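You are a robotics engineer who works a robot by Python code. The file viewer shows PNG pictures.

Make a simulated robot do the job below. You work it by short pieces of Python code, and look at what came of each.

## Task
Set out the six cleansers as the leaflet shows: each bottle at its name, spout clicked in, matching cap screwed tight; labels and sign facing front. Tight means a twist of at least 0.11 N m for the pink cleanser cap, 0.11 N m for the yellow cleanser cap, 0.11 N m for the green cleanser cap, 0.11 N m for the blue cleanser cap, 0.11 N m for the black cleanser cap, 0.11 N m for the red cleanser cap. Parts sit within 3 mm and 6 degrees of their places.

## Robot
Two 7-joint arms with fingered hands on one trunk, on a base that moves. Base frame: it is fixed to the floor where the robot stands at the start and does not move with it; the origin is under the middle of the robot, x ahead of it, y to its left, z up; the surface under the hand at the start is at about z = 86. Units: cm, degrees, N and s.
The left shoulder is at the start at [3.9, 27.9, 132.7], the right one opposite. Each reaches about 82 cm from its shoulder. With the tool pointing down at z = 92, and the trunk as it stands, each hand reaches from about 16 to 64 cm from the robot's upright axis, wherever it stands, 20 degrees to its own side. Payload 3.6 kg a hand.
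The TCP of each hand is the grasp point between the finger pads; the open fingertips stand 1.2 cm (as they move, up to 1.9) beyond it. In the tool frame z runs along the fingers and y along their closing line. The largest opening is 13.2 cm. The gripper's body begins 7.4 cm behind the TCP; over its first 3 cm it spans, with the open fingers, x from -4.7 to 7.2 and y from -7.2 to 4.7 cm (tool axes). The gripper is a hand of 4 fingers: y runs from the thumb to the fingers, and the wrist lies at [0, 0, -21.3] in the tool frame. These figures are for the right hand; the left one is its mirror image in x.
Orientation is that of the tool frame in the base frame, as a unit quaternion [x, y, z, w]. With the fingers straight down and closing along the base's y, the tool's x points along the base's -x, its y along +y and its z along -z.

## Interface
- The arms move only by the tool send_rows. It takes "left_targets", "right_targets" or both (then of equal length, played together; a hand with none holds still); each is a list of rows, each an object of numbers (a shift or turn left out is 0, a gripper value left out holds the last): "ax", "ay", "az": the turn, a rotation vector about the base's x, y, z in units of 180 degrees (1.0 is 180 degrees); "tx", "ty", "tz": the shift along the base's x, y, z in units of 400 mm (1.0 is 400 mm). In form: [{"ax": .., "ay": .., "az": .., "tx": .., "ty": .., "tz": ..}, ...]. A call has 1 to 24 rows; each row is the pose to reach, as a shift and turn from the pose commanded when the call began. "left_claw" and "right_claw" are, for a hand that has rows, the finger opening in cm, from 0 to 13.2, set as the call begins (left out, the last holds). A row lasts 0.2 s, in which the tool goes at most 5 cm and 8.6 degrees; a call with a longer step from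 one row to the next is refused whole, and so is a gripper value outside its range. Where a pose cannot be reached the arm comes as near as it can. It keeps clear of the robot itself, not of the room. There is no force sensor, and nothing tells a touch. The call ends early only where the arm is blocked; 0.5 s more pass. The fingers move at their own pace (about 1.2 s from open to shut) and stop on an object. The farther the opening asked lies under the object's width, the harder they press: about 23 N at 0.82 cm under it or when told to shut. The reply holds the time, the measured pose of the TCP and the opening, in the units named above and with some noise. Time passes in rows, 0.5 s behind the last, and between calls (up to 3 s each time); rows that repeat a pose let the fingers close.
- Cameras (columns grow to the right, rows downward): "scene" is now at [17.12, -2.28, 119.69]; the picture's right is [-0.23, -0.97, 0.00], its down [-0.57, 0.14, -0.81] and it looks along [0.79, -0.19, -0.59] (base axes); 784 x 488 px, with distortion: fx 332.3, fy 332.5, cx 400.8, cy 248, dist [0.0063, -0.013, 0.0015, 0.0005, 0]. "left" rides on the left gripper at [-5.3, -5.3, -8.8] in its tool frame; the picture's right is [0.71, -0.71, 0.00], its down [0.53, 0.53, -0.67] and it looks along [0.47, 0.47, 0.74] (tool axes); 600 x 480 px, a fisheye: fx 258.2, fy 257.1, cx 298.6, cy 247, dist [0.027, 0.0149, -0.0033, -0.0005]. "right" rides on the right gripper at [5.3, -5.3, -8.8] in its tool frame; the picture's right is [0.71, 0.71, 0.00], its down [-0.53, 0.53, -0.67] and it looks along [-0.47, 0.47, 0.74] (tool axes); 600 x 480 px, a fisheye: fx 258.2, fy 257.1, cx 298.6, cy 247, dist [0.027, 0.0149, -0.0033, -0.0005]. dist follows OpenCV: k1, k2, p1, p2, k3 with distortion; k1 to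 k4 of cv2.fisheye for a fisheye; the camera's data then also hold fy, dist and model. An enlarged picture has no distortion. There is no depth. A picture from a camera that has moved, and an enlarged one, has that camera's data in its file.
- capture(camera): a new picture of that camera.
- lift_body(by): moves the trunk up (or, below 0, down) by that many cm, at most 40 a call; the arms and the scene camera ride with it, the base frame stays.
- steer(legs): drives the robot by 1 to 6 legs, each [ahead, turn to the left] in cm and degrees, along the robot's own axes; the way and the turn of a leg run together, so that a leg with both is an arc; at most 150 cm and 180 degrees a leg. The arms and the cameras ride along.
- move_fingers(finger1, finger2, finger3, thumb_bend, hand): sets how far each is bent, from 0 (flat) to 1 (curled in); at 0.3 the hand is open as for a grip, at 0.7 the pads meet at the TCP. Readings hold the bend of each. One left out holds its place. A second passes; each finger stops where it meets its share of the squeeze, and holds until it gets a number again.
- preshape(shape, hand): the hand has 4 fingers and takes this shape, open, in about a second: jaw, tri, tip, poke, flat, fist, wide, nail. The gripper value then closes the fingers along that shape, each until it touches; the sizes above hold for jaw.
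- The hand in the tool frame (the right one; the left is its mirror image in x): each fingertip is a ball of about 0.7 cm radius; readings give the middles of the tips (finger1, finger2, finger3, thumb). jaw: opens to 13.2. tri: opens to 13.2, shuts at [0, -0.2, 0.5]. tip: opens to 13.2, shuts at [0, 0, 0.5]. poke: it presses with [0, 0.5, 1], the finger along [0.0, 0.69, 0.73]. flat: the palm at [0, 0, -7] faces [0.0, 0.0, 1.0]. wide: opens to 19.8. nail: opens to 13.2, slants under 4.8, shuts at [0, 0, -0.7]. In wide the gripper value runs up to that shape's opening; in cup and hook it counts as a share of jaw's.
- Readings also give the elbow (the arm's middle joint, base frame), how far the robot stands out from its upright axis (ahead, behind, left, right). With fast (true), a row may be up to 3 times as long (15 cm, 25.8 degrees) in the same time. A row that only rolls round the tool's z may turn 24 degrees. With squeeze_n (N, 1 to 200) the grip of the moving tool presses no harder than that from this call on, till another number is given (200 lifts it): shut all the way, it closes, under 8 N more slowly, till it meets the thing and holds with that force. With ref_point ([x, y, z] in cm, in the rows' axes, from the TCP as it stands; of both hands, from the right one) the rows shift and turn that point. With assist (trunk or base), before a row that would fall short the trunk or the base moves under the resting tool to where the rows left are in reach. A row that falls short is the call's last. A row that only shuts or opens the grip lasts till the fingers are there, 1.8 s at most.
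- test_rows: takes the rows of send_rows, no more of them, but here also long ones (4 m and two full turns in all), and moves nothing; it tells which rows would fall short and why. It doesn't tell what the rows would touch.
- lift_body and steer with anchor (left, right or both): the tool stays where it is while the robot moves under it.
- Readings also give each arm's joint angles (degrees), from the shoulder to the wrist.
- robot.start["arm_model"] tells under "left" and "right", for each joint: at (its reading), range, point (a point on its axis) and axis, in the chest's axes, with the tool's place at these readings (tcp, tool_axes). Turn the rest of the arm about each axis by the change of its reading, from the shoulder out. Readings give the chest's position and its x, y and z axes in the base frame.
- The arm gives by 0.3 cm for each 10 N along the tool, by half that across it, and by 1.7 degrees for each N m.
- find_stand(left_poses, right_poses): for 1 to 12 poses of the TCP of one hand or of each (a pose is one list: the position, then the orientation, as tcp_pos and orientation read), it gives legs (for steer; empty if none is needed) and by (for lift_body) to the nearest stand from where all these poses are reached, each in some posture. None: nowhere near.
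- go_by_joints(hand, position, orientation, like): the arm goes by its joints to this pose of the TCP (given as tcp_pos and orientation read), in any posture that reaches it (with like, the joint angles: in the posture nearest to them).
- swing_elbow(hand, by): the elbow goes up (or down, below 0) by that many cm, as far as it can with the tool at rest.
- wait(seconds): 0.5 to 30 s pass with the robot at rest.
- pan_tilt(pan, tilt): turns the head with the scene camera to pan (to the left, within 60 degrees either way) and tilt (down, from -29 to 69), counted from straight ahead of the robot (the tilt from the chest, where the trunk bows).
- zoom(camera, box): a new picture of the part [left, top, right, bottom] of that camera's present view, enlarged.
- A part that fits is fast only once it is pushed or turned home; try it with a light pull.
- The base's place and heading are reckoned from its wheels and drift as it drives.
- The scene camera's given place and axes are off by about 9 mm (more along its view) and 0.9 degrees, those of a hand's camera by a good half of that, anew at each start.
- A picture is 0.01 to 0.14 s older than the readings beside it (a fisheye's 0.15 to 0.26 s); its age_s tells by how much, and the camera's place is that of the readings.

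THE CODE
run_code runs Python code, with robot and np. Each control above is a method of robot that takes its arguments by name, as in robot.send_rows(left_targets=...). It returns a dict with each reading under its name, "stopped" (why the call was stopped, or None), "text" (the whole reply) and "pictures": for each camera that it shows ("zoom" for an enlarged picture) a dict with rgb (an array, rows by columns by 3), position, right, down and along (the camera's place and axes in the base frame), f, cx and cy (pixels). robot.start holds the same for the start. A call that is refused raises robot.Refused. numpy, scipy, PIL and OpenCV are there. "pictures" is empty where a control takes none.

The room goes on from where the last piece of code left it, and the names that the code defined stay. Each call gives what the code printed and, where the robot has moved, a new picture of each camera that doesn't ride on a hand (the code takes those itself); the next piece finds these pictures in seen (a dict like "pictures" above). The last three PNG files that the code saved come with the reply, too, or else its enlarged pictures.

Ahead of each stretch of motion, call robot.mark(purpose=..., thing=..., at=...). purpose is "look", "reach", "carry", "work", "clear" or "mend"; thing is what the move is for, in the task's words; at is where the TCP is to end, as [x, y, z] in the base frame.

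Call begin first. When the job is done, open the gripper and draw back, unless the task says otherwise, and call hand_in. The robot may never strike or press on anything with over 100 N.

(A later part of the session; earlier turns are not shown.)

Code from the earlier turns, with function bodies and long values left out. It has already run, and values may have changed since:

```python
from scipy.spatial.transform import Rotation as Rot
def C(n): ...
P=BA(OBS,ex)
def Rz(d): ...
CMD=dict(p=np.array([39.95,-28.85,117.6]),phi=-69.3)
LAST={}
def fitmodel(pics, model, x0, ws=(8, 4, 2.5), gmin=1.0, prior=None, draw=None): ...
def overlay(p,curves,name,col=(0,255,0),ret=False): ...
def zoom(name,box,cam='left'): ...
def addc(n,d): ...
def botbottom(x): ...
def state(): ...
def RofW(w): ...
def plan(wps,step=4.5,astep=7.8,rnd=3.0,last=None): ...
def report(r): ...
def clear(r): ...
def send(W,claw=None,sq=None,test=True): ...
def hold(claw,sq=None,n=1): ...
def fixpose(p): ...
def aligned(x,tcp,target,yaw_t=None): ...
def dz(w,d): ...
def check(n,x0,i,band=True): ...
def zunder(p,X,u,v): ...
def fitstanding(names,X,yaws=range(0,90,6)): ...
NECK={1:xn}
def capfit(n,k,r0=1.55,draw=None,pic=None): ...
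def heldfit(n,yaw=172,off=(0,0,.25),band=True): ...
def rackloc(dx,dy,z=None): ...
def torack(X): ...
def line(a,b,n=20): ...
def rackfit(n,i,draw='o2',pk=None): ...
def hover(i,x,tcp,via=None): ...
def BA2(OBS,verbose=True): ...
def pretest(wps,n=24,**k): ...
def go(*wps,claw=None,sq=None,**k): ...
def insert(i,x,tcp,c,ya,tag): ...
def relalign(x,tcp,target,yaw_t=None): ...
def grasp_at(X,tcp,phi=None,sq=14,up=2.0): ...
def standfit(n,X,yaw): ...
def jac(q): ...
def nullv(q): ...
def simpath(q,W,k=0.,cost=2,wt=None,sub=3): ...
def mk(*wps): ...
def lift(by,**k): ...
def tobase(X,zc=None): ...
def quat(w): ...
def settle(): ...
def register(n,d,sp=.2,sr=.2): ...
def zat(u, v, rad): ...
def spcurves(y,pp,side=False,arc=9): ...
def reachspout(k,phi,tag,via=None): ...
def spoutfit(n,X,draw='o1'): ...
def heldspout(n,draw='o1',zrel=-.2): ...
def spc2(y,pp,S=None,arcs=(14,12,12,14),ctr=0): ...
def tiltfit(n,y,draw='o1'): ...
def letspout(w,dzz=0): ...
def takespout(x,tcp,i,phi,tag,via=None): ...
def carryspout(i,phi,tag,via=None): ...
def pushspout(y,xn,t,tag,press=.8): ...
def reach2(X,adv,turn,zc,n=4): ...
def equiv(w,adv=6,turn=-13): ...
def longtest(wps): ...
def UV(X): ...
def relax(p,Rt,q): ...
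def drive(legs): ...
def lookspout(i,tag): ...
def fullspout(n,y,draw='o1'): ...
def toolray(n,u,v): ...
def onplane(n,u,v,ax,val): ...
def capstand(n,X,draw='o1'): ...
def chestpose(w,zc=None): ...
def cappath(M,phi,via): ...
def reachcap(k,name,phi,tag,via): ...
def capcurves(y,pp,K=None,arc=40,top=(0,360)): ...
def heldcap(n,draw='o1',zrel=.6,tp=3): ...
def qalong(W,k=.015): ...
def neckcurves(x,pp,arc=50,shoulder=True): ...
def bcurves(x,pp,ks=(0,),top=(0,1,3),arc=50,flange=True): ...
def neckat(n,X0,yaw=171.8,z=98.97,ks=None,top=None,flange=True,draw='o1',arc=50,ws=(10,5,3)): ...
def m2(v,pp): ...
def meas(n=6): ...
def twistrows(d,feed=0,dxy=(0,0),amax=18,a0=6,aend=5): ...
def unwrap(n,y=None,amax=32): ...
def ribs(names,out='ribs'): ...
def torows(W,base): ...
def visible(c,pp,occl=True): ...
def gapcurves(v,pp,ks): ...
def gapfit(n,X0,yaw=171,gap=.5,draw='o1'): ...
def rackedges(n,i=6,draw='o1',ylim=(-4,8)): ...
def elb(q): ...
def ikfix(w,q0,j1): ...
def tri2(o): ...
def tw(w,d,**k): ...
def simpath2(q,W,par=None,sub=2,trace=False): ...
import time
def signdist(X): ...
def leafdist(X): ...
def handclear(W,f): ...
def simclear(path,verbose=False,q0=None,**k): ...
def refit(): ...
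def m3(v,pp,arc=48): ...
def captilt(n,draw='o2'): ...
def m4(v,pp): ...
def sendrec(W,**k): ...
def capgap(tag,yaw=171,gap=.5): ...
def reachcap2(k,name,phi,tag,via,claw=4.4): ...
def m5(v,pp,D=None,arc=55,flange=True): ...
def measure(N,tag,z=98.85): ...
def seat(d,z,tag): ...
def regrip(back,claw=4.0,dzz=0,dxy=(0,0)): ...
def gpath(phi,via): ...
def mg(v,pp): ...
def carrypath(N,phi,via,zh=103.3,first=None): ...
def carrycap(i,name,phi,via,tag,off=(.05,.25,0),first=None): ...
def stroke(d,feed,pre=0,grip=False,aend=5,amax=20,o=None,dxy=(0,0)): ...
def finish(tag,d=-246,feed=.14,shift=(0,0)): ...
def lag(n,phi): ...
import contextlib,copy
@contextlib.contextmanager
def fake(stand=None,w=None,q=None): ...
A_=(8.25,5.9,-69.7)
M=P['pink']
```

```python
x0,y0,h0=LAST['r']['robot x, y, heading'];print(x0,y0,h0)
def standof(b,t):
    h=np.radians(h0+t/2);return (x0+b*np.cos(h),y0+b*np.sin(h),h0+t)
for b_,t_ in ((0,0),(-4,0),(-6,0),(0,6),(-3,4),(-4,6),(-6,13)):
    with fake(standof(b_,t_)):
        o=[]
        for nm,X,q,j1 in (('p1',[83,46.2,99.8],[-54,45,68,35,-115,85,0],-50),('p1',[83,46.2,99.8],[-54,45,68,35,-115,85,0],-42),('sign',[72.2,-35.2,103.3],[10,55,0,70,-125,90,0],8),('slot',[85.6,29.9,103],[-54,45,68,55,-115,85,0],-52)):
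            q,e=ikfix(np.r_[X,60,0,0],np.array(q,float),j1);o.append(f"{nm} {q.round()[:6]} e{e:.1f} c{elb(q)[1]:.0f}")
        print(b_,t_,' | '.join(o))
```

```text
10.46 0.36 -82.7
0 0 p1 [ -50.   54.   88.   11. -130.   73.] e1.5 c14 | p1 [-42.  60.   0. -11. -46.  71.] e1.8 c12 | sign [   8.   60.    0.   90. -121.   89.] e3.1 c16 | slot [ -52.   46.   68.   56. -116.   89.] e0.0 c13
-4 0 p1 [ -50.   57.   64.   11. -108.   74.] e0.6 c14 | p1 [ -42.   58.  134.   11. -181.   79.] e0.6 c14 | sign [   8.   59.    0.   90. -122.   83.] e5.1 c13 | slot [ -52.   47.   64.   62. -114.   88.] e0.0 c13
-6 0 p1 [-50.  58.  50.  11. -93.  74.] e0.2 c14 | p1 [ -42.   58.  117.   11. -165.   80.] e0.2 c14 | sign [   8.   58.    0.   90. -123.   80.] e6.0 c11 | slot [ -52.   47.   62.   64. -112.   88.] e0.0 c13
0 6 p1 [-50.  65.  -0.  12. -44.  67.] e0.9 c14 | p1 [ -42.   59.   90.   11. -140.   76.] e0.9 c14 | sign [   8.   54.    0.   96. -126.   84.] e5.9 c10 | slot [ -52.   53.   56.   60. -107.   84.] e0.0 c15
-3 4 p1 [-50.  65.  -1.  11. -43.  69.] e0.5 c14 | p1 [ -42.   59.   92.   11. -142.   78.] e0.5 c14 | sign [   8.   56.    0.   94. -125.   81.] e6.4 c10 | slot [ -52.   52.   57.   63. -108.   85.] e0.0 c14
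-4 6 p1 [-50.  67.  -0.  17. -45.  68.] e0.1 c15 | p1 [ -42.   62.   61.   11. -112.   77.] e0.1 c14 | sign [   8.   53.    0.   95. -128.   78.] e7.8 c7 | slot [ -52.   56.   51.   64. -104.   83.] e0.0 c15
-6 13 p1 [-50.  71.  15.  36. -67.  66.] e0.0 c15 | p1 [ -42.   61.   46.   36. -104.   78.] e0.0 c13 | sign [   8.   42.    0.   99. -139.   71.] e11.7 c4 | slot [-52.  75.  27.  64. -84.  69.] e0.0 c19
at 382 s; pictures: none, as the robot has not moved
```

```python
refit()
def score(path):
    W=np.r_[[state()],plan(path)];Q=simpath2(LAST['r']['left_joint angles'],W,trace=True);c=min(elb(q)[1] for q in Q[2:])
    pen=max(0,Q[:,3].max()-139)+max(0,-158-Q[:,4].min())*.5+max(0,Q[:,5].max()-110)*.5+max(0,Q[:,1].max()-76)*.5+max(0,3-handclear(W,leafdist))+max(0,np.abs(Q[4:,6]).max()-164)*.3
    return c,pen,len(W)-1
def search(mk,v0,sig,n=120,seed=0,wl=.12,cap=11.5):
    rng=np.random.default_rng(seed);f=lambda v:(lambda c,p,l:min(c,cap)-p-wl*l)(*score(mk(v)));v=np.array(v0,float);b=f(v)
    for k in range(n):
        u=v+rng.normal(size=v.shape)*sig*(rng.random(v.shape)<.4)*(1-.6*k/n);s=f(u)
        if s>b: v,b=u,s
    return v
M=P['yellow'];t0=time.time()
def mk(v):
    v=np.array(v);v[0,2]=max(v[0,2],104);v[1,2]=max(v[1,2],96);v[2,2]=max(v[2,2],94);return cappath(M,70,[[79.5,20,106.5,.2]]+v.tolist())+[[M[0],M[1],89.6,70]]
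v=search(mk,[[76,7,108,.42],[68,-2,108,.6],[58,-5,103,.8]],np.array([3,3,3,.04]));print(v.round(2),score(mk(v)),time.time()-t0);print(simclear(mk(v),True),pretest(mk(v)))
```

```text
[ 0.01  0.38 19.96  0.3   0.4 ] [ 0.6 -0.3 -0.4 -1.3  0.7 -0.3  3.9  2.9  0.3  0.4 -0.9 -0.7  0.8  0.6 -0.3  0.1  1.9 -4.9  2.5  1.9 -0.9 -1.5  2.1  1.6  0.3 -0.1  3.8 -5.3  0.6
 -0.3  0.7  0.2  0.3 -0.6  1.9  2.3 -3.8 -6.2  2.7  3.6]
[[ 77.5   12.3  114.45   0.35]
 [ 64.75   0.06 106.23   0.56]
 [ 57.81  -0.12  97.99   0.77]] (np.float64(10.086066139742842), 0.0, 22) 11.247167587280273
[ 81.  34. 102. -73.] [ -63.   41.   60.   62. -104.   80. -165.] [ 53.  30. 129.] 13.7
[ 81.  32. 105. -67.] [ -65.   40.   63.   70. -104.   85. -154.] [ 52.  31. 129.] 15.4
[ 80.  27. 105. -59.] [ -63.   38.   65.   80. -108.   89. -138.] [ 52.  30. 128.] 15.1
[ 80.  23. 106. -52.] [ -60.   37.   66.   88. -111.   94. -123.] [ 52.  30. 127.] 14.5
[ 79.  19. 107. -44.] [ -57.   37.   68.   95. -113.   99. -109.] [ 52.  29. 125.] 14.3
[ 79.  17. 110. -36.] [ -56.   38.   70.  101. -112.  104.  -95.] [ 53.  29. 126.] 15.1
[ 78.  14. 113. -28.] [ -55.   40.   72.  105. -109.  108.  -81.] [ 54.  28. 126.] 16.0
[ 76.  11. 113. -20.] [ -55.   41.   71.  112. -108.  110.  -66.] [ 54.  28. 126.] 15.9
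[ 73.   8. 112. -13.] [ -54.   39.   66.  119. -108.  108.  -52.] [ 54.  28. 125.] 15.1
[ 70.   5. 110.  -7.] [ -53.   38.   60.  126. -111.  107.  -38.] [ 53.  28. 124.] 14.2
[ 67.   2. 108.   0.] [ -51.   37.   53.  131. -114.  105.  -24.] [ 53.  27. 123.] 13.2
[ 65.   0. 106.   8.] [ -50.   36.   46.  135. -118.  104.  -11.] [ 53.  26. 122.] 12.2
[ 63.   0. 104.  16.] [ -50.   34.   41.  137. -122.  101.   -1.] [ 52.  27. 121.] 11.4
[ 61.  -0. 102.  23.] [ -50.   32.   36.  138. -127.   99.    7.] [ 50.  27. 120.] 10.6
[ 59.  -0. 100.  31.] [ -50.   29.   31.  138. -132.   97.   15.] [ 49.  27. 119.] 10.2
[58. -1. 98. 39.] [ -49.   27.   28.  138. -136.   97.   22.] [ 48.  26. 118.] 10.1
[57. -2. 97. 47.] [ -47.   26.   25.  138. -139.   98.   31.] [ 48.  25. 117.] 10.1
[57. -3. 97. 55.] [ -44.   25.   23.  137. -141.   99.   40.] [ 48.  24. 116.] 10.1
[57. -5. 96. 62.] [ -41.   25.   21.  136. -143.  100.   49.] [ 48.  23. 115.] 10.2
[56. -6. 94. 69.] [ -39.   24.   17.  132. -147.   97.   56.] [ 48.  22. 114.] 10.6
[56. -6. 91. 70.] [ -39.   24.   13.  128. -150.   93.   56.] [ 48.  22. 113.] 10.6
[56. -6. 90. 70.] [ -39.   25.   11.  126. -150.   90.   57.] [ 48.  22. 114.] 10.4
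{'n': 22, 'elb': 10.1, 'sign': 21.8, 'leaf': 4.8, 'q': [-39.0, 25.0, 11.0, 126.0, -150.0, 90.0, 57.0], 'j7': 167, 'e': [48.0, 22.0, 114.0]} ('every row is in reach', 22)
at 382 s; pictures: scene
```

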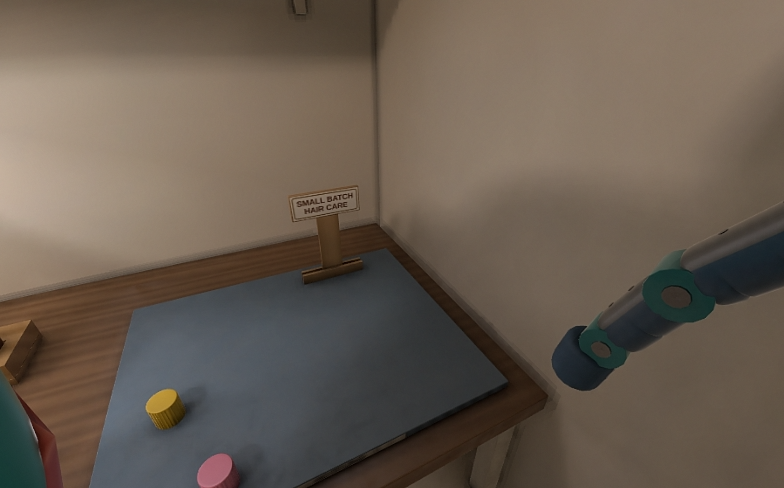

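```python
via=[[79.5,20,107.5,.2],[75,9,110,.38],[65,0,105,.58],[58,-1,98,.79]]
x,tcp=reachcap2('yellow','yellow',70,'O1',via,claw=4.35)
```

```text
{'n': 21, 'elb': 9.8, 'sign': 21.8, 'leaf': 4.6, 'q': [-39.0, 26.0, 16.0, 133.0, -146.0, 97.0, 59.0], 'j7': 167, 'e': [49.0, 22.0, 114.0]} ('every row is in reach', 22)
t 387.4 stop None cmd [55.8  -5.89 94.   70.    0.    0.  ] err [-0.02 -0.12 -0.03] rot [0.31 0.36 0.3 ] w 4.31 
   q [-40.2, 28.3, 14.9, 132.8, -144.4, 95.6, 61.3] elb [49.75, 22.39, 115.02] clr 9.7
settled err [ 0.01 -0.11 -0.02] w 4.31
cap [55.85 -5.79 90.35] 0.81 d [ 0.01  0.23 -3.62]
('every row is in reach', 3)
at 388 s; pictures: scene, O1.png, o1.png
```

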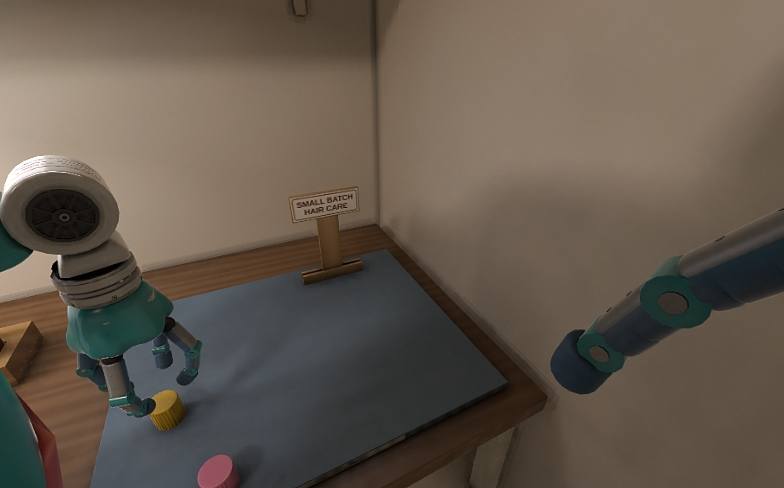

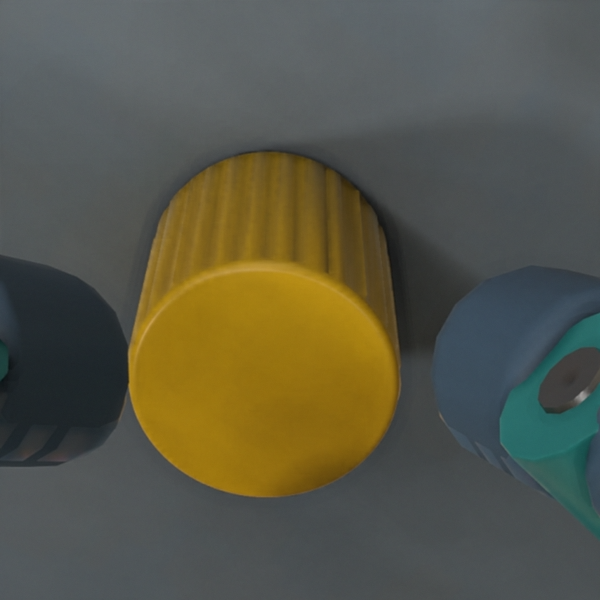

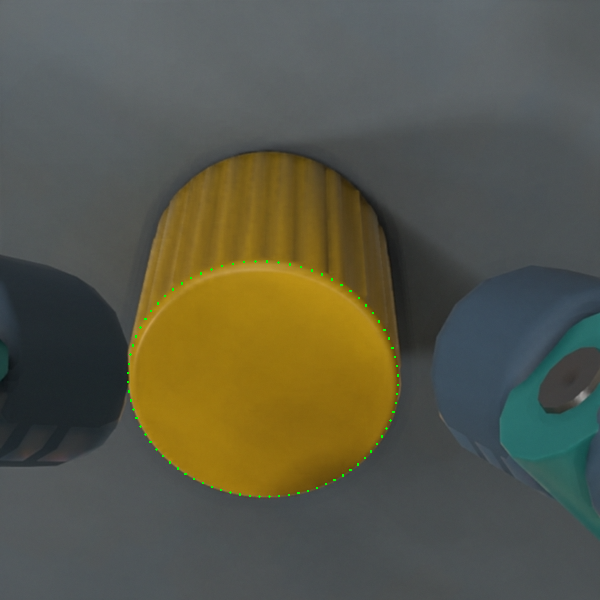

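```python
grasp_at(x-[0,0,.6],tcp,sq=12,up=2.5);zoom('O2',[235,165,365,305]);y=captilt('O2')
N=NECK[2]+[0,.3,0]
def score(path):
    W=np.r_[[state()],plan(path)];Q=simpath2(LAST['r']['left_joint angles'],W,trace=True);c=min(elb(q)[1] for q in Q)
    pen=max(0,Q[:,3].max()-139)+max(0,-158-Q[:,4].min())*.5+max(0,Q[:,5].max()-110)*.5+max(0,Q[:,1].max()-76)*.5+max(0,4-handclear(W,leafdist))+max(0,np.abs(Q[4:,6]).max()-164)*.3
    return c,pen,len(W)-1
def mk(v):
    v=np.array(v);v[0,2]=max(v[0,2],94);v[2,2]=max(v[2,2],105.5);return carrypath(N,242,v.tolist()+[[80,25,107.5,.8]],first=[CMD['p'][0],CMD['p'][1]+.3,93])
v=search(mk,[[59,-2,99,.12],[66,0,106,.3],[75,9,110,.54]],np.array([2,2,2,.04]),n=150,wl=.2);print(v.round(2),score(mk(v)));print(simclear(mk(v),True),pretest(mk(v)))
```

```text
t 388.8 stop None cmd [55.83 -5.73 89.77 70.    0.    0.  ] err [0.12 0.08 0.01] rot [0.31 0.36 0.21] w 4.31 
   q [-39.9, 26.5, 11.3, 125.7, -148.2, 88.8, 58.6] elb [48.76, 22.24, 114.33] clr 9.8
t 390.0 stop None cmd [55.83 -5.73 89.77 70.    0.    0.  ] err [0.15 0.05 0.  ] rot [0.31 0.36 0.21] w 2.85 
   q [-39.8, 26.5, 11.2, 125.7, -148.3, 88.7, 58.6] elb [48.72, 22.16, 114.43] clr 9.8
[[-2.03, 0.01, 0.47], [0.01, 1.97, 0.53], [2.02, 0.03, 0.53], [0.02, -1.82, 0.47]]
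O2 cap [55.92 -5.81 90.29  0.39 -0.25] 0.9 bottom [55.93 -5.79 87.21] tcp [55.93 -5.79 89.76]
[[ 58.79  -1.22 100.57   0.14]
 [ 70.61   0.66 105.64   0.27]
 [ 75.7    8.79 106.24   0.63]] (np.float64(9.424710105989833), 0.0, 25)
[56. -6. 92. 71.] [ -40.   28.   12.  129. -147.   91.   62.] [ 49.  23. 115.] 9.6
[57. -4. 95. 77.] [ -43.   29.   17.  134. -142.   94.   67.] [ 50.  24. 116.] 9.4
[58. -3. 97. 85.] [ -45.   30.   23.  137. -138.   97.   73.] [ 50.  25. 117.] 9.7
[ 59.  -2. 100.  93.] [ -48.   30.   29.  139. -133.   99.   79.] [ 50.  26. 119.] 10.2
[ 62.  -1. 102. 100.] [ -48.   33.   36.  136. -127.  100.   83.] [ 51.  26. 120.] 10.2
[ 66.  -0. 104. 108.] [ -48.   36.   43.  131. -121.  101.   87.] [ 53.  26. 121.] 10.6
[ 69.   1. 105. 115.] [ -48.   40.   47.  125. -117.  101.   90.] [ 55.  25. 122.] 11.3
[ 71.   1. 106. 123.] [ -48.   41.   49.  122. -116.  101.   95.] [ 55.  26. 123.] 11.8
[ 72.   2. 106. 130.] [ -49.   41.   51.  120. -115.  100.  100.] [ 55.  26. 123.] 12.1
[ 72.   3. 106. 138.] [ -50.   41.   52.  119. -115.  100.  106.] [ 55.  26. 123.] 12.3
[ 73.   4. 106. 145.] [ -51.   40.   53.  117. -115.  100.  111.] [ 55.  26. 123.] 12.3
[ 74.   5. 106. 153.] [ -51.   39.   55.  116. -115.  100.  116.] [ 54.  27. 123.] 12.4
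[ 74.   7. 106. 161.] [ -51.   39.   56.  114. -115.  100.  121.] [ 54.  27. 123.] 12.4
[ 75.   8. 106. 168.] [ -51.   38.   58.  112. -115.  101.  126.] [ 54.  27. 123.] 12.5
[ 76.   9. 106. 176.] [ -52.   38.   59.  110. -115.  101.  130.] [ 53.  27. 123.] 12.6
[ 77.  12. 106. 183.] [ -53.   37.   62.  107. -115.  101.  132.] [ 53.  28. 124.] 12.9
[ 78.  16. 107. 191.] [ -55.   35.   66.  102. -114.  100.  132.] [ 52.  29. 124.] 13.3
[ 79.  20. 107. 198.] [ -56.   35.   69.   96. -115.  100.  132.] [ 51.  29. 125.] 13.7
[ 80.  24. 107. 206.] [ -56.   35.   72.   88. -115.  100.  131.] [ 51.  29. 125.] 14.0
[ 80.  28. 107. 213.] [ -56.   35.   75.   81. -117.   99.  131.] [ 52.  29. 125.] 14.1
[ 81.  32. 107. 221.] [ -56.   36.   77.   72. -118.   98.  131.] [ 52.  29. 125.] 14.0
[ 81.  35. 106. 229.] [ -56.   39.   79.   62. -120.   96.  131.] [ 53.  29. 126.] 14.2
[ 82.  38. 106. 235.] [ -55.   42.   81.   50. -121.   93.  129.] [ 55.  28. 127.] 14.6
[ 82.  40. 105. 240.] [ -54.   45.   81.   42. -122.   90.  129.] [ 56.  27. 127.] 14.5
[ 82.  40. 103. 242.] [ -53.   45.   81.   39. -123.   88.  130.] [ 56.  27. 127.] 13.8
{'n': 25, 'elb': 9.4, 'sign': 21.9, 'leaf': 4.4, 'q': [-53.0, 45.0, 81.0, 39.0, -123.0, 88.0, 130.0], 'j7': 132, 'e': [56.0, 27.0, 127.0]} ('every row is in reach', 25)
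at 390 s; pictures: scene, O2.png, o2.png
```

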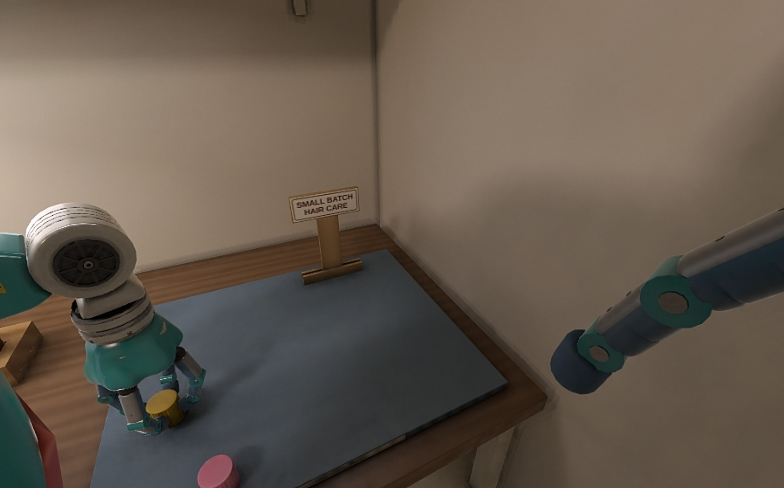

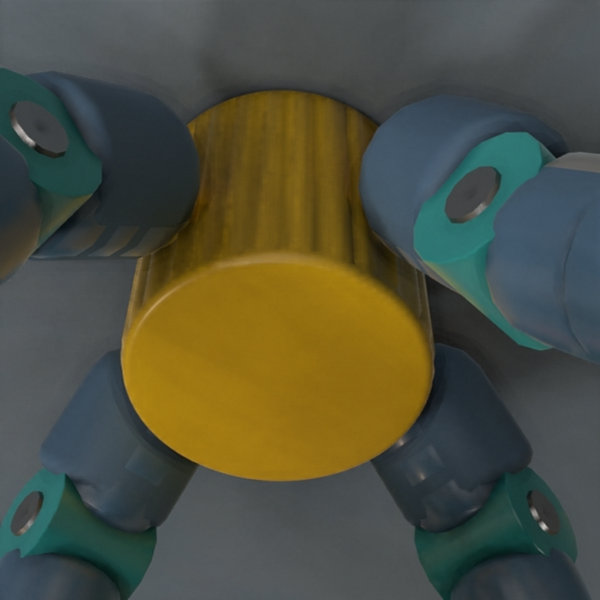

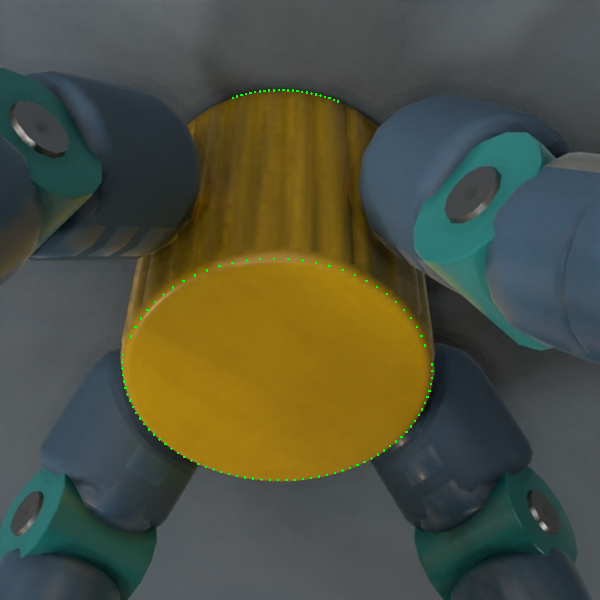

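```python
via=[[59,-1.5,100,.13],[71.5,0,105.5,.3],[77,10,107,.58],[80,25,107.5,.8]];first=[CMD['p'][0],CMD['p'][1]+.3,93]
assert simclear(carrypath(N,242,via,first=first))['leaf']>3.8
Xn,y,tcp,d=carrycap(2,'yellow',242,via,'O3',off=(0,.2,0),first=first)
```

```text
{'n': 25, 'elb': 9.4, 'sign': 21.9, 'leaf': 4.9, 'q': [-53.0, 45.0, 81.0, 40.0, -123.0, 88.0, 130.0], 'j7': 131, 'e': [56.0, 27.0, 127.0]} ('every row is in reach', 25)
t 395.1 stop None cmd [ 82.06  39.98 103.3  242.     0.     0.  ] err [-0.05 -0.2  -0.06] rot [-0.27 -0.43  0.01] w 2.8 
   q [-54.3, 44.4, 79.5, 40.4, -120.5, 87.6, 130.5] elb [55.88, 26.9, 126.98] clr 13.7
settled err [-0.17 -0.29 -0.15] w 2.8
O3a cap [ 81.89  39.71 103.72   0.13  -1.35] 0.92 bottom [ 81.96  39.71 100.65] tcp [ 81.96  39.67 103.05]
neck [ 81.9   39.73 171.46] 0.79 free z [ 81.95  39.74  98.73 171.98] 0.89 neck-cap [-0.06  0.02]
at 396 s; pictures: scene, o2.png, O3b.png, o1.png
```

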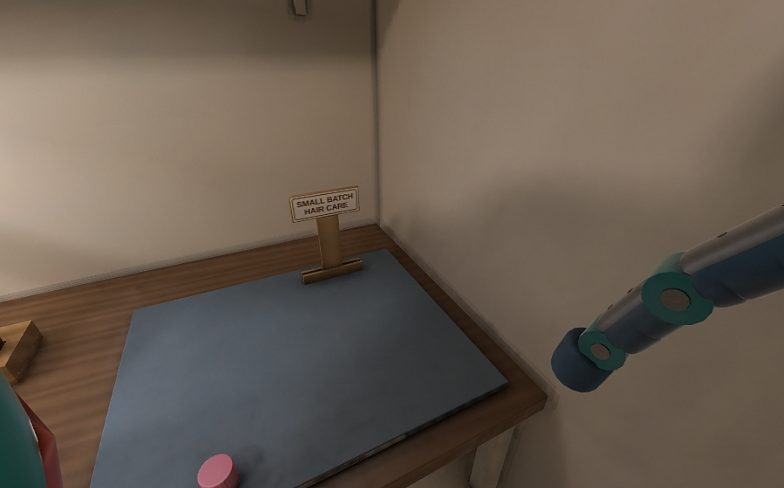

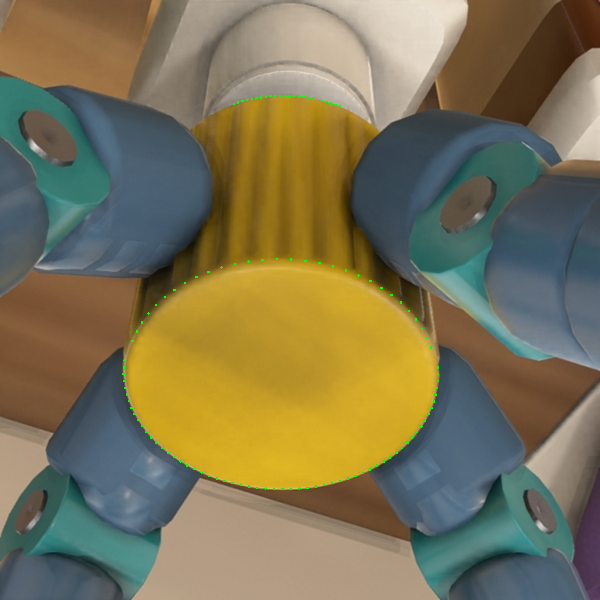

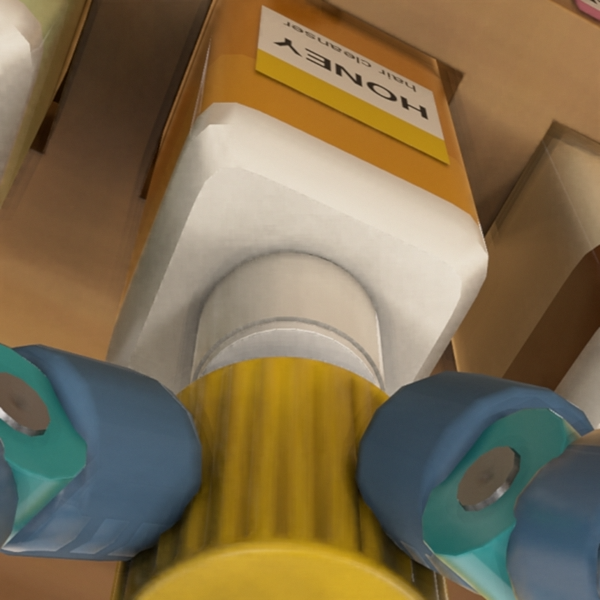

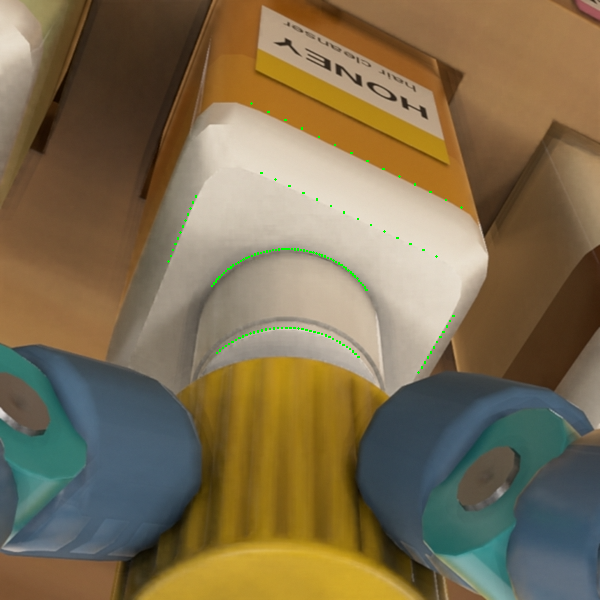

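```python
def midcheck(d,z,tag,Xn):
    w=state();w[:2]+=d;w[2]=z;go(w,last=.2,step=2.5)
    zoom(tag+'a',[235,165,365,305]);y=captilt(tag+'a');zoom(tag+'b',[240,125,360,230]);p=C(tag+'b');best=None
    for dx in (-.15,0,.15):
      for dy in (-.15,0,.15):
        v,i=fitmodel([p],lambda v,pp:m5(v,pp,arc=38,flange=False),[Xn[0]+dx,Xn[1]+dy,Xn[2],171.8],ws=(10,5,3),gmin=.3,prior=[9,9,.02,3])
        if best is None or i>best[1]: best=(v,i)
    v,i=best;overlay(p,m5(v,p,arc=38,flange=False),'o1');bot=y[:3]+Rot.from_rotvec(np.radians([y[3],y[4],0])).apply([0,0,-2.6])
    print('neck',v,i,'neck-cap',v[:2]-bot[:2],'top above neck',y[2]-v[2]);return v,y,v[:2]-bot[:2]
v,y,d=midcheck([-.02,.02],101.95,'O4',[81.93,39.74,98.78])
```

```text
t 396.2 stop None cmd [ 82.04  40.   101.95 242.     0.     0.  ] err [-0.01 -0.14 -0.04] rot [-0.27 -0.43 -0.15] w 2.8 
   q [-53.1, 45.0, 78.6, 37.3, -120.8, 85.6, 129.0] elb [56.24, 26.39, 127.21] clr 13.4
O4a cap [ 81.97  39.87 102.56   0.15  -1.13] 0.82 bottom [82.03 39.88 99.48] tcp [ 82.04  39.84 101.88]
neck [ 81.96  39.97  98.54 171.86] 0.95 neck-cap [-0.06  0.09] top above neck 4.013407046078143
at 396 s; pictures: scene, o2.png, O4b.png, o1.png
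```

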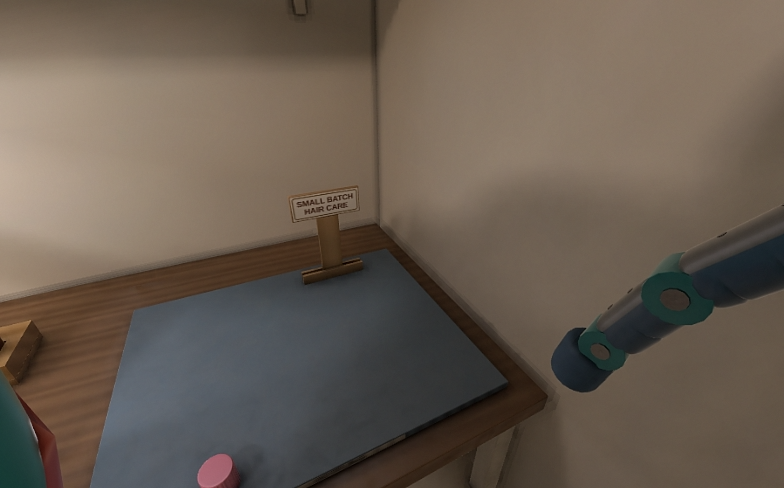

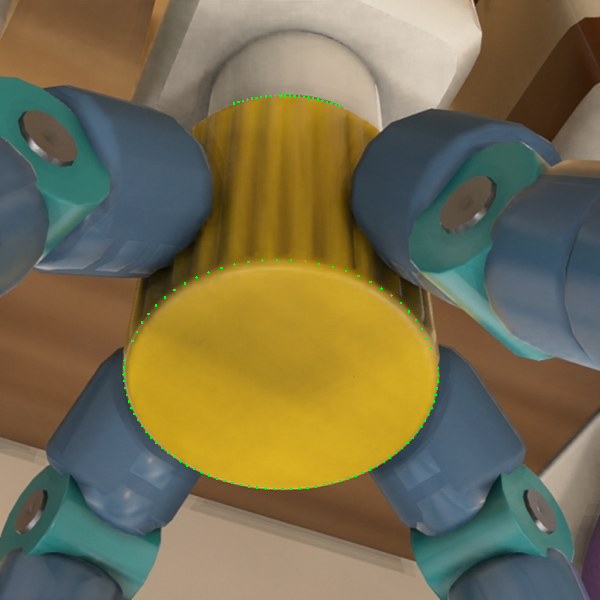

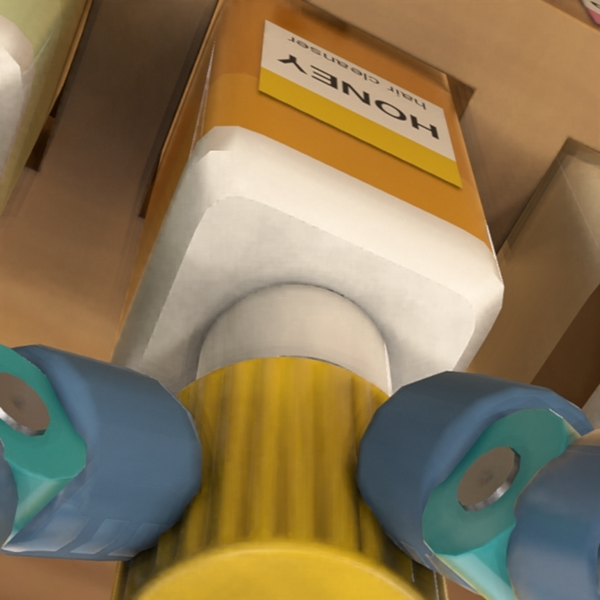

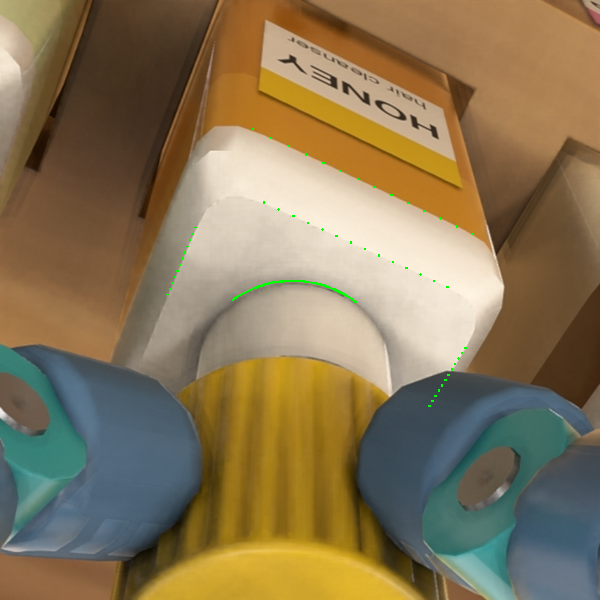

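```python
def relook(tag,Xn):
    settle();zoom(tag+'a',[235,165,365,305]);y=captilt(tag+'a');zoom(tag+'b',[240,125,360,230]);p=C(tag+'b');best=None
    for dx in (-.15,0,.15):
      for dy in (-.15,0,.15):
        v,i=fitmodel([p],lambda v,pp:m5(v,pp,arc=38,flange=False),[Xn[0]+dx,Xn[1]+dy,Xn[2],171.8],ws=(10,5,3),gmin=.3,prior=[9,9,.02,3])
        if best is None or i>best[1]: best=(v,i)
    v,i=best;overlay(p,m5(v,p,arc=38,flange=False),'o1');bot=y[:3]+Rot.from_rotvec(np.radians([y[3],y[4],0])).apply([0,0,-2.6])
    print('neck',v,i,'neck-cap',v[:2]-bot[:2],'top above neck',y[2]-v[2]);return v,y,v[:2]-bot[:2]
v,y,d=relook('O5',[81.95,39.9,98.75])
```

```text
settled err [-0.02 -0.13 -0.04] w 2.8
O5a cap [ 81.97  39.88 102.56   0.1   -1.23] 0.92 bottom [82.03 39.88 99.48] tcp [ 82.03  39.84 101.88]
neck [ 81.97  39.85  98.83 172.01] 0.91 neck-cap [-0.05 -0.03] top above neck 3.723558769950216
at 397 s; pictures: scene, o2.png, O5b.png, o1.png
```

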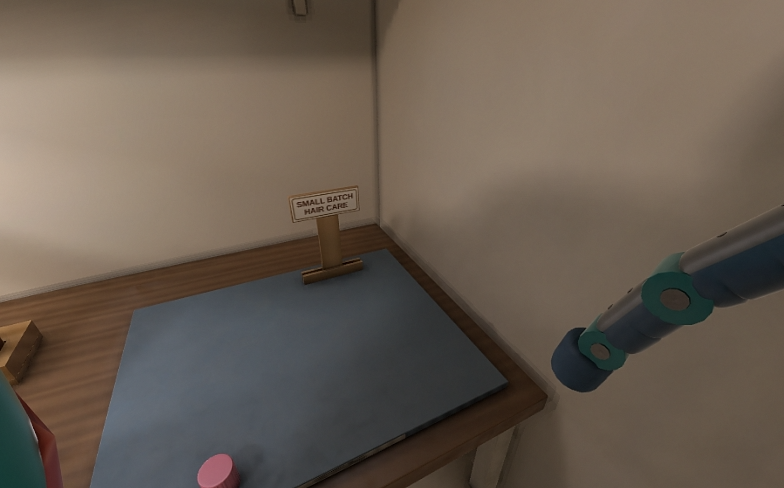

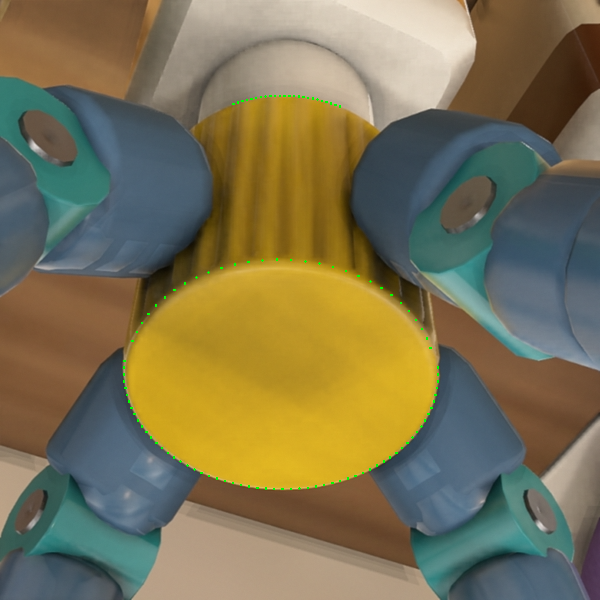

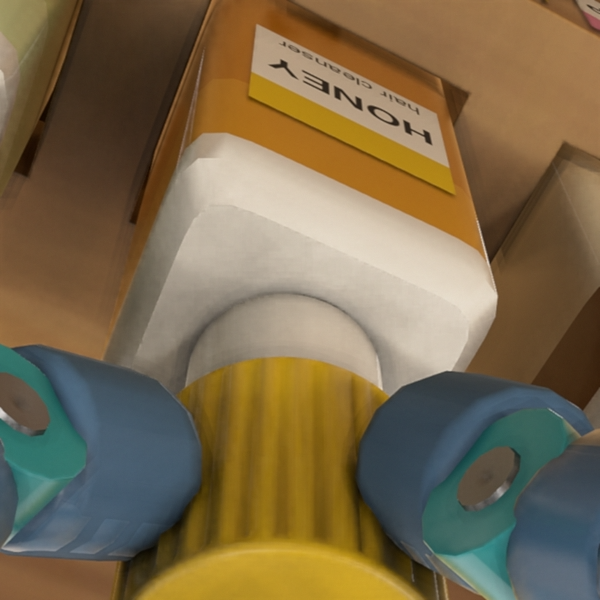

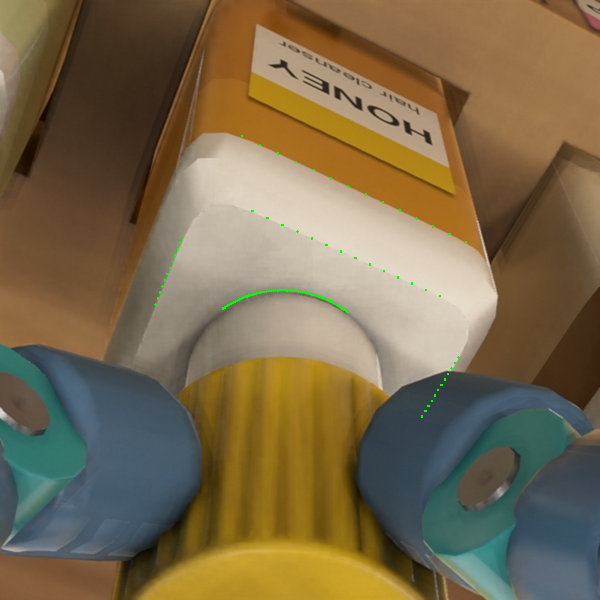

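```python
w=state();w[:2]+=[-.04,-.02];w[2]=100.31;go(w,last=.15,step=2);settle();v,y,tcp=capgap('O6',yaw=171.8,gap=.74)
```

```text
t 397.8 stop None cmd [ 82.    39.98 100.31 242.     0.     0.  ] err [0.17 0.01 0.15] rot [-0.18 -0.37 -0.15] w 2.8 
   q [-51.4, 46.6, 77.4, 32.2, -120.9, 82.9, 126.7] elb [57.33, 25.78, 126.66] clr 12.6
settled err [0.16 0.   0.15] w 2.8
O6 cap [ 82.19  39.97 101.16  -0.12  -0.47] 0.89 bottom [82.21 39.96 98.08] tcp [ 82.25  39.94 100.43]
O6 gap fit [ 82.26  39.98 171.94   0.75   3.13] 1.0
at 398 s; pictures: scene, O6.png, o2.png, o1.png
```

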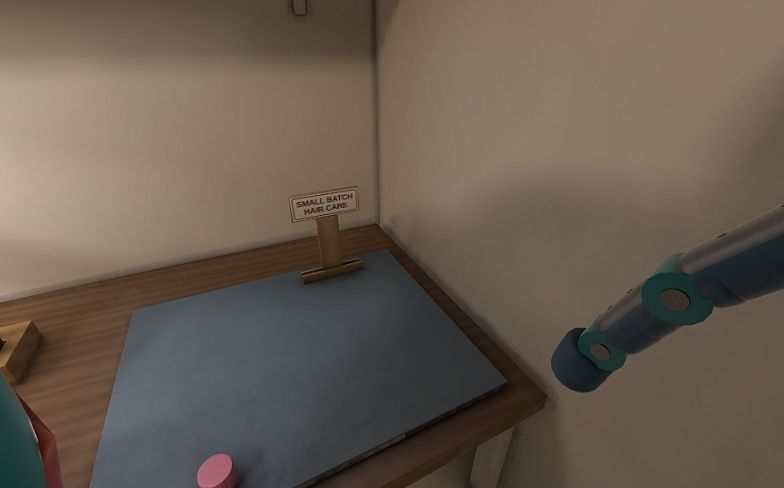

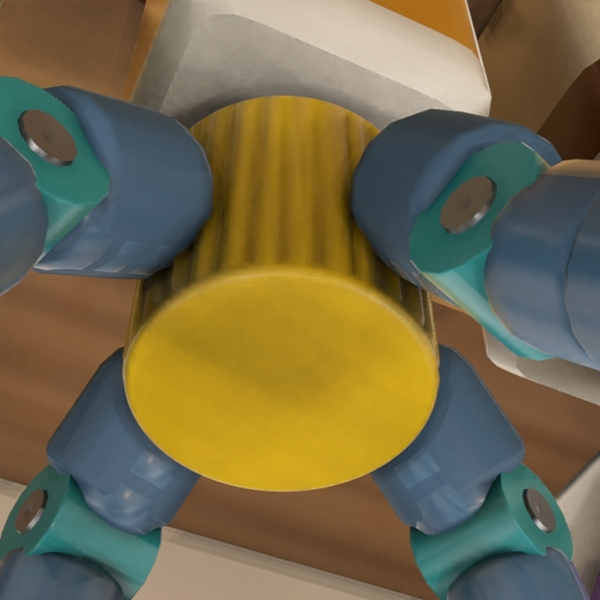

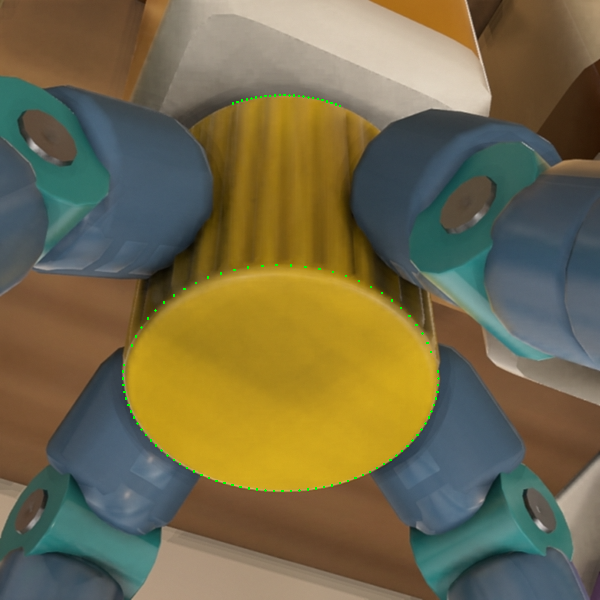

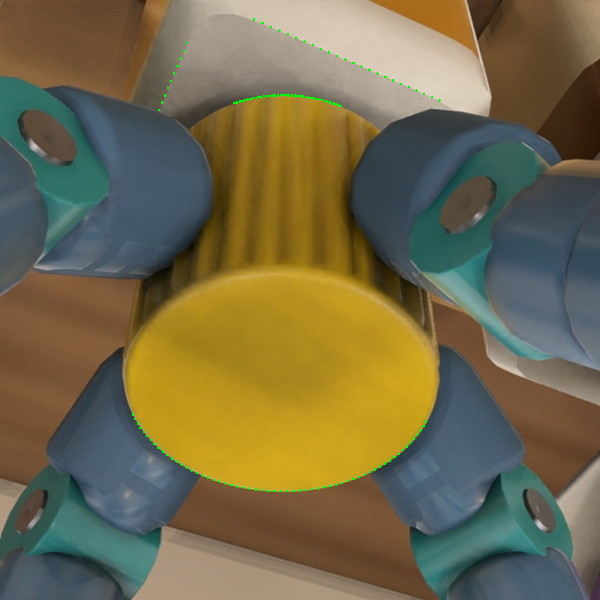

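```python
robot.mark(purpose='work',thing='yellow cleanser cap',at=[82.0,40.0,99.9])
stroke(-292,.26,pre=.1);v,y,tcp=capgap('O7',yaw=169.5,gap=.48)
```

```text
t 402.4 stop None cmd [ 82.    39.98  99.95 -50.     0.     0.  ] err [-0.1   0.02  0.3 ] rot [ 0.17 -0.46  0.1 ] w 2.85 
   q [-56.4, 48.1, 61.5, 32.3, -103.5, 77.5, -163.0] elb [57.37, 26.41, 128.31] clr 13.4
O7 cap [ 81.92  40.03 100.9   -0.45   0.67] 0.9 bottom [81.88 40.   97.82] tcp [ 81.96  40.02 100.19]
O7 gap fit [ 81.91  40.05 169.14   0.5    3.13] 0.94
at 402 s; pictures: scene, O7.png, o2.png, o1.png
```

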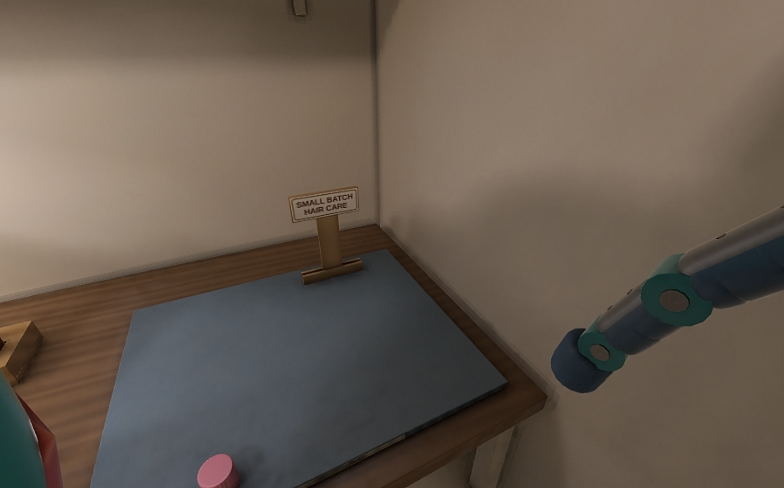

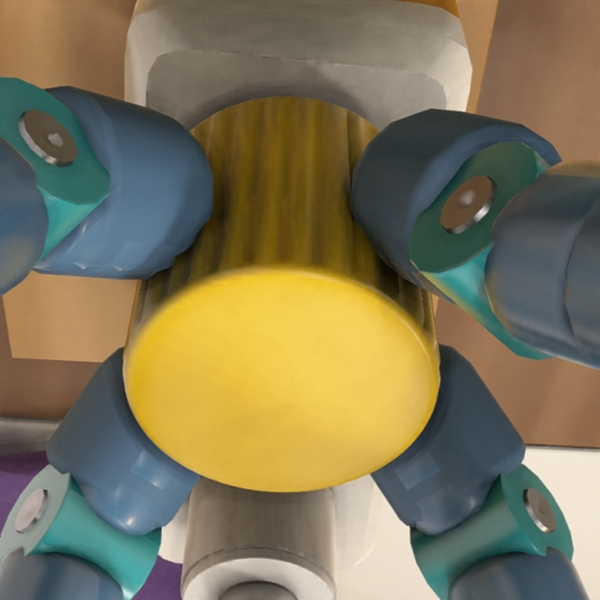

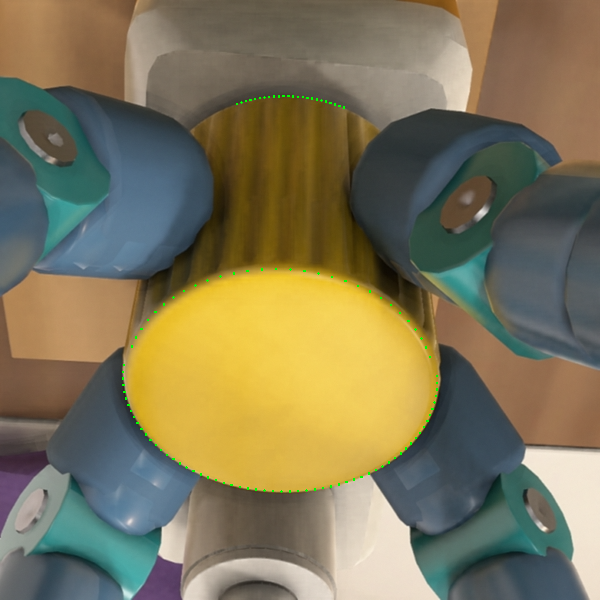

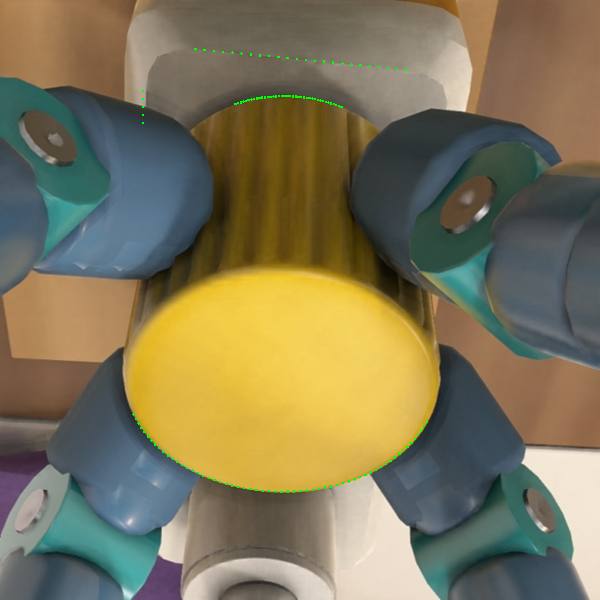

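```python
regrip(295,claw=4.25,dzz=.05);v,y,tcp=capgap('O8',yaw=170,gap=.5)
```

```text
predicted elbow clearance 13.2
t 406.9 stop None cmd [ 82.    39.98 100.   245.     0.     0.  ] err [-0.11  0.04  0.08] rot [-0.29 -0.18  0.35] w 4.36 
   q [-51.0, 46.3, 77.6, 32.2, -121.6, 83.0, 130.0] elb [57.08, 25.71, 126.48] clr 12.3
O8 cap [ 82.01  39.87 100.86   0.21  -0.97] 0.91 bottom [82.06 39.88 97.78] tcp [ 82.07  39.96 100.01]
O8 gap fit [ 82.09  39.89 171.67   0.47   3.11] 0.96
at 407 s; pictures: scene, O8.png, o2.png, o1.png
```

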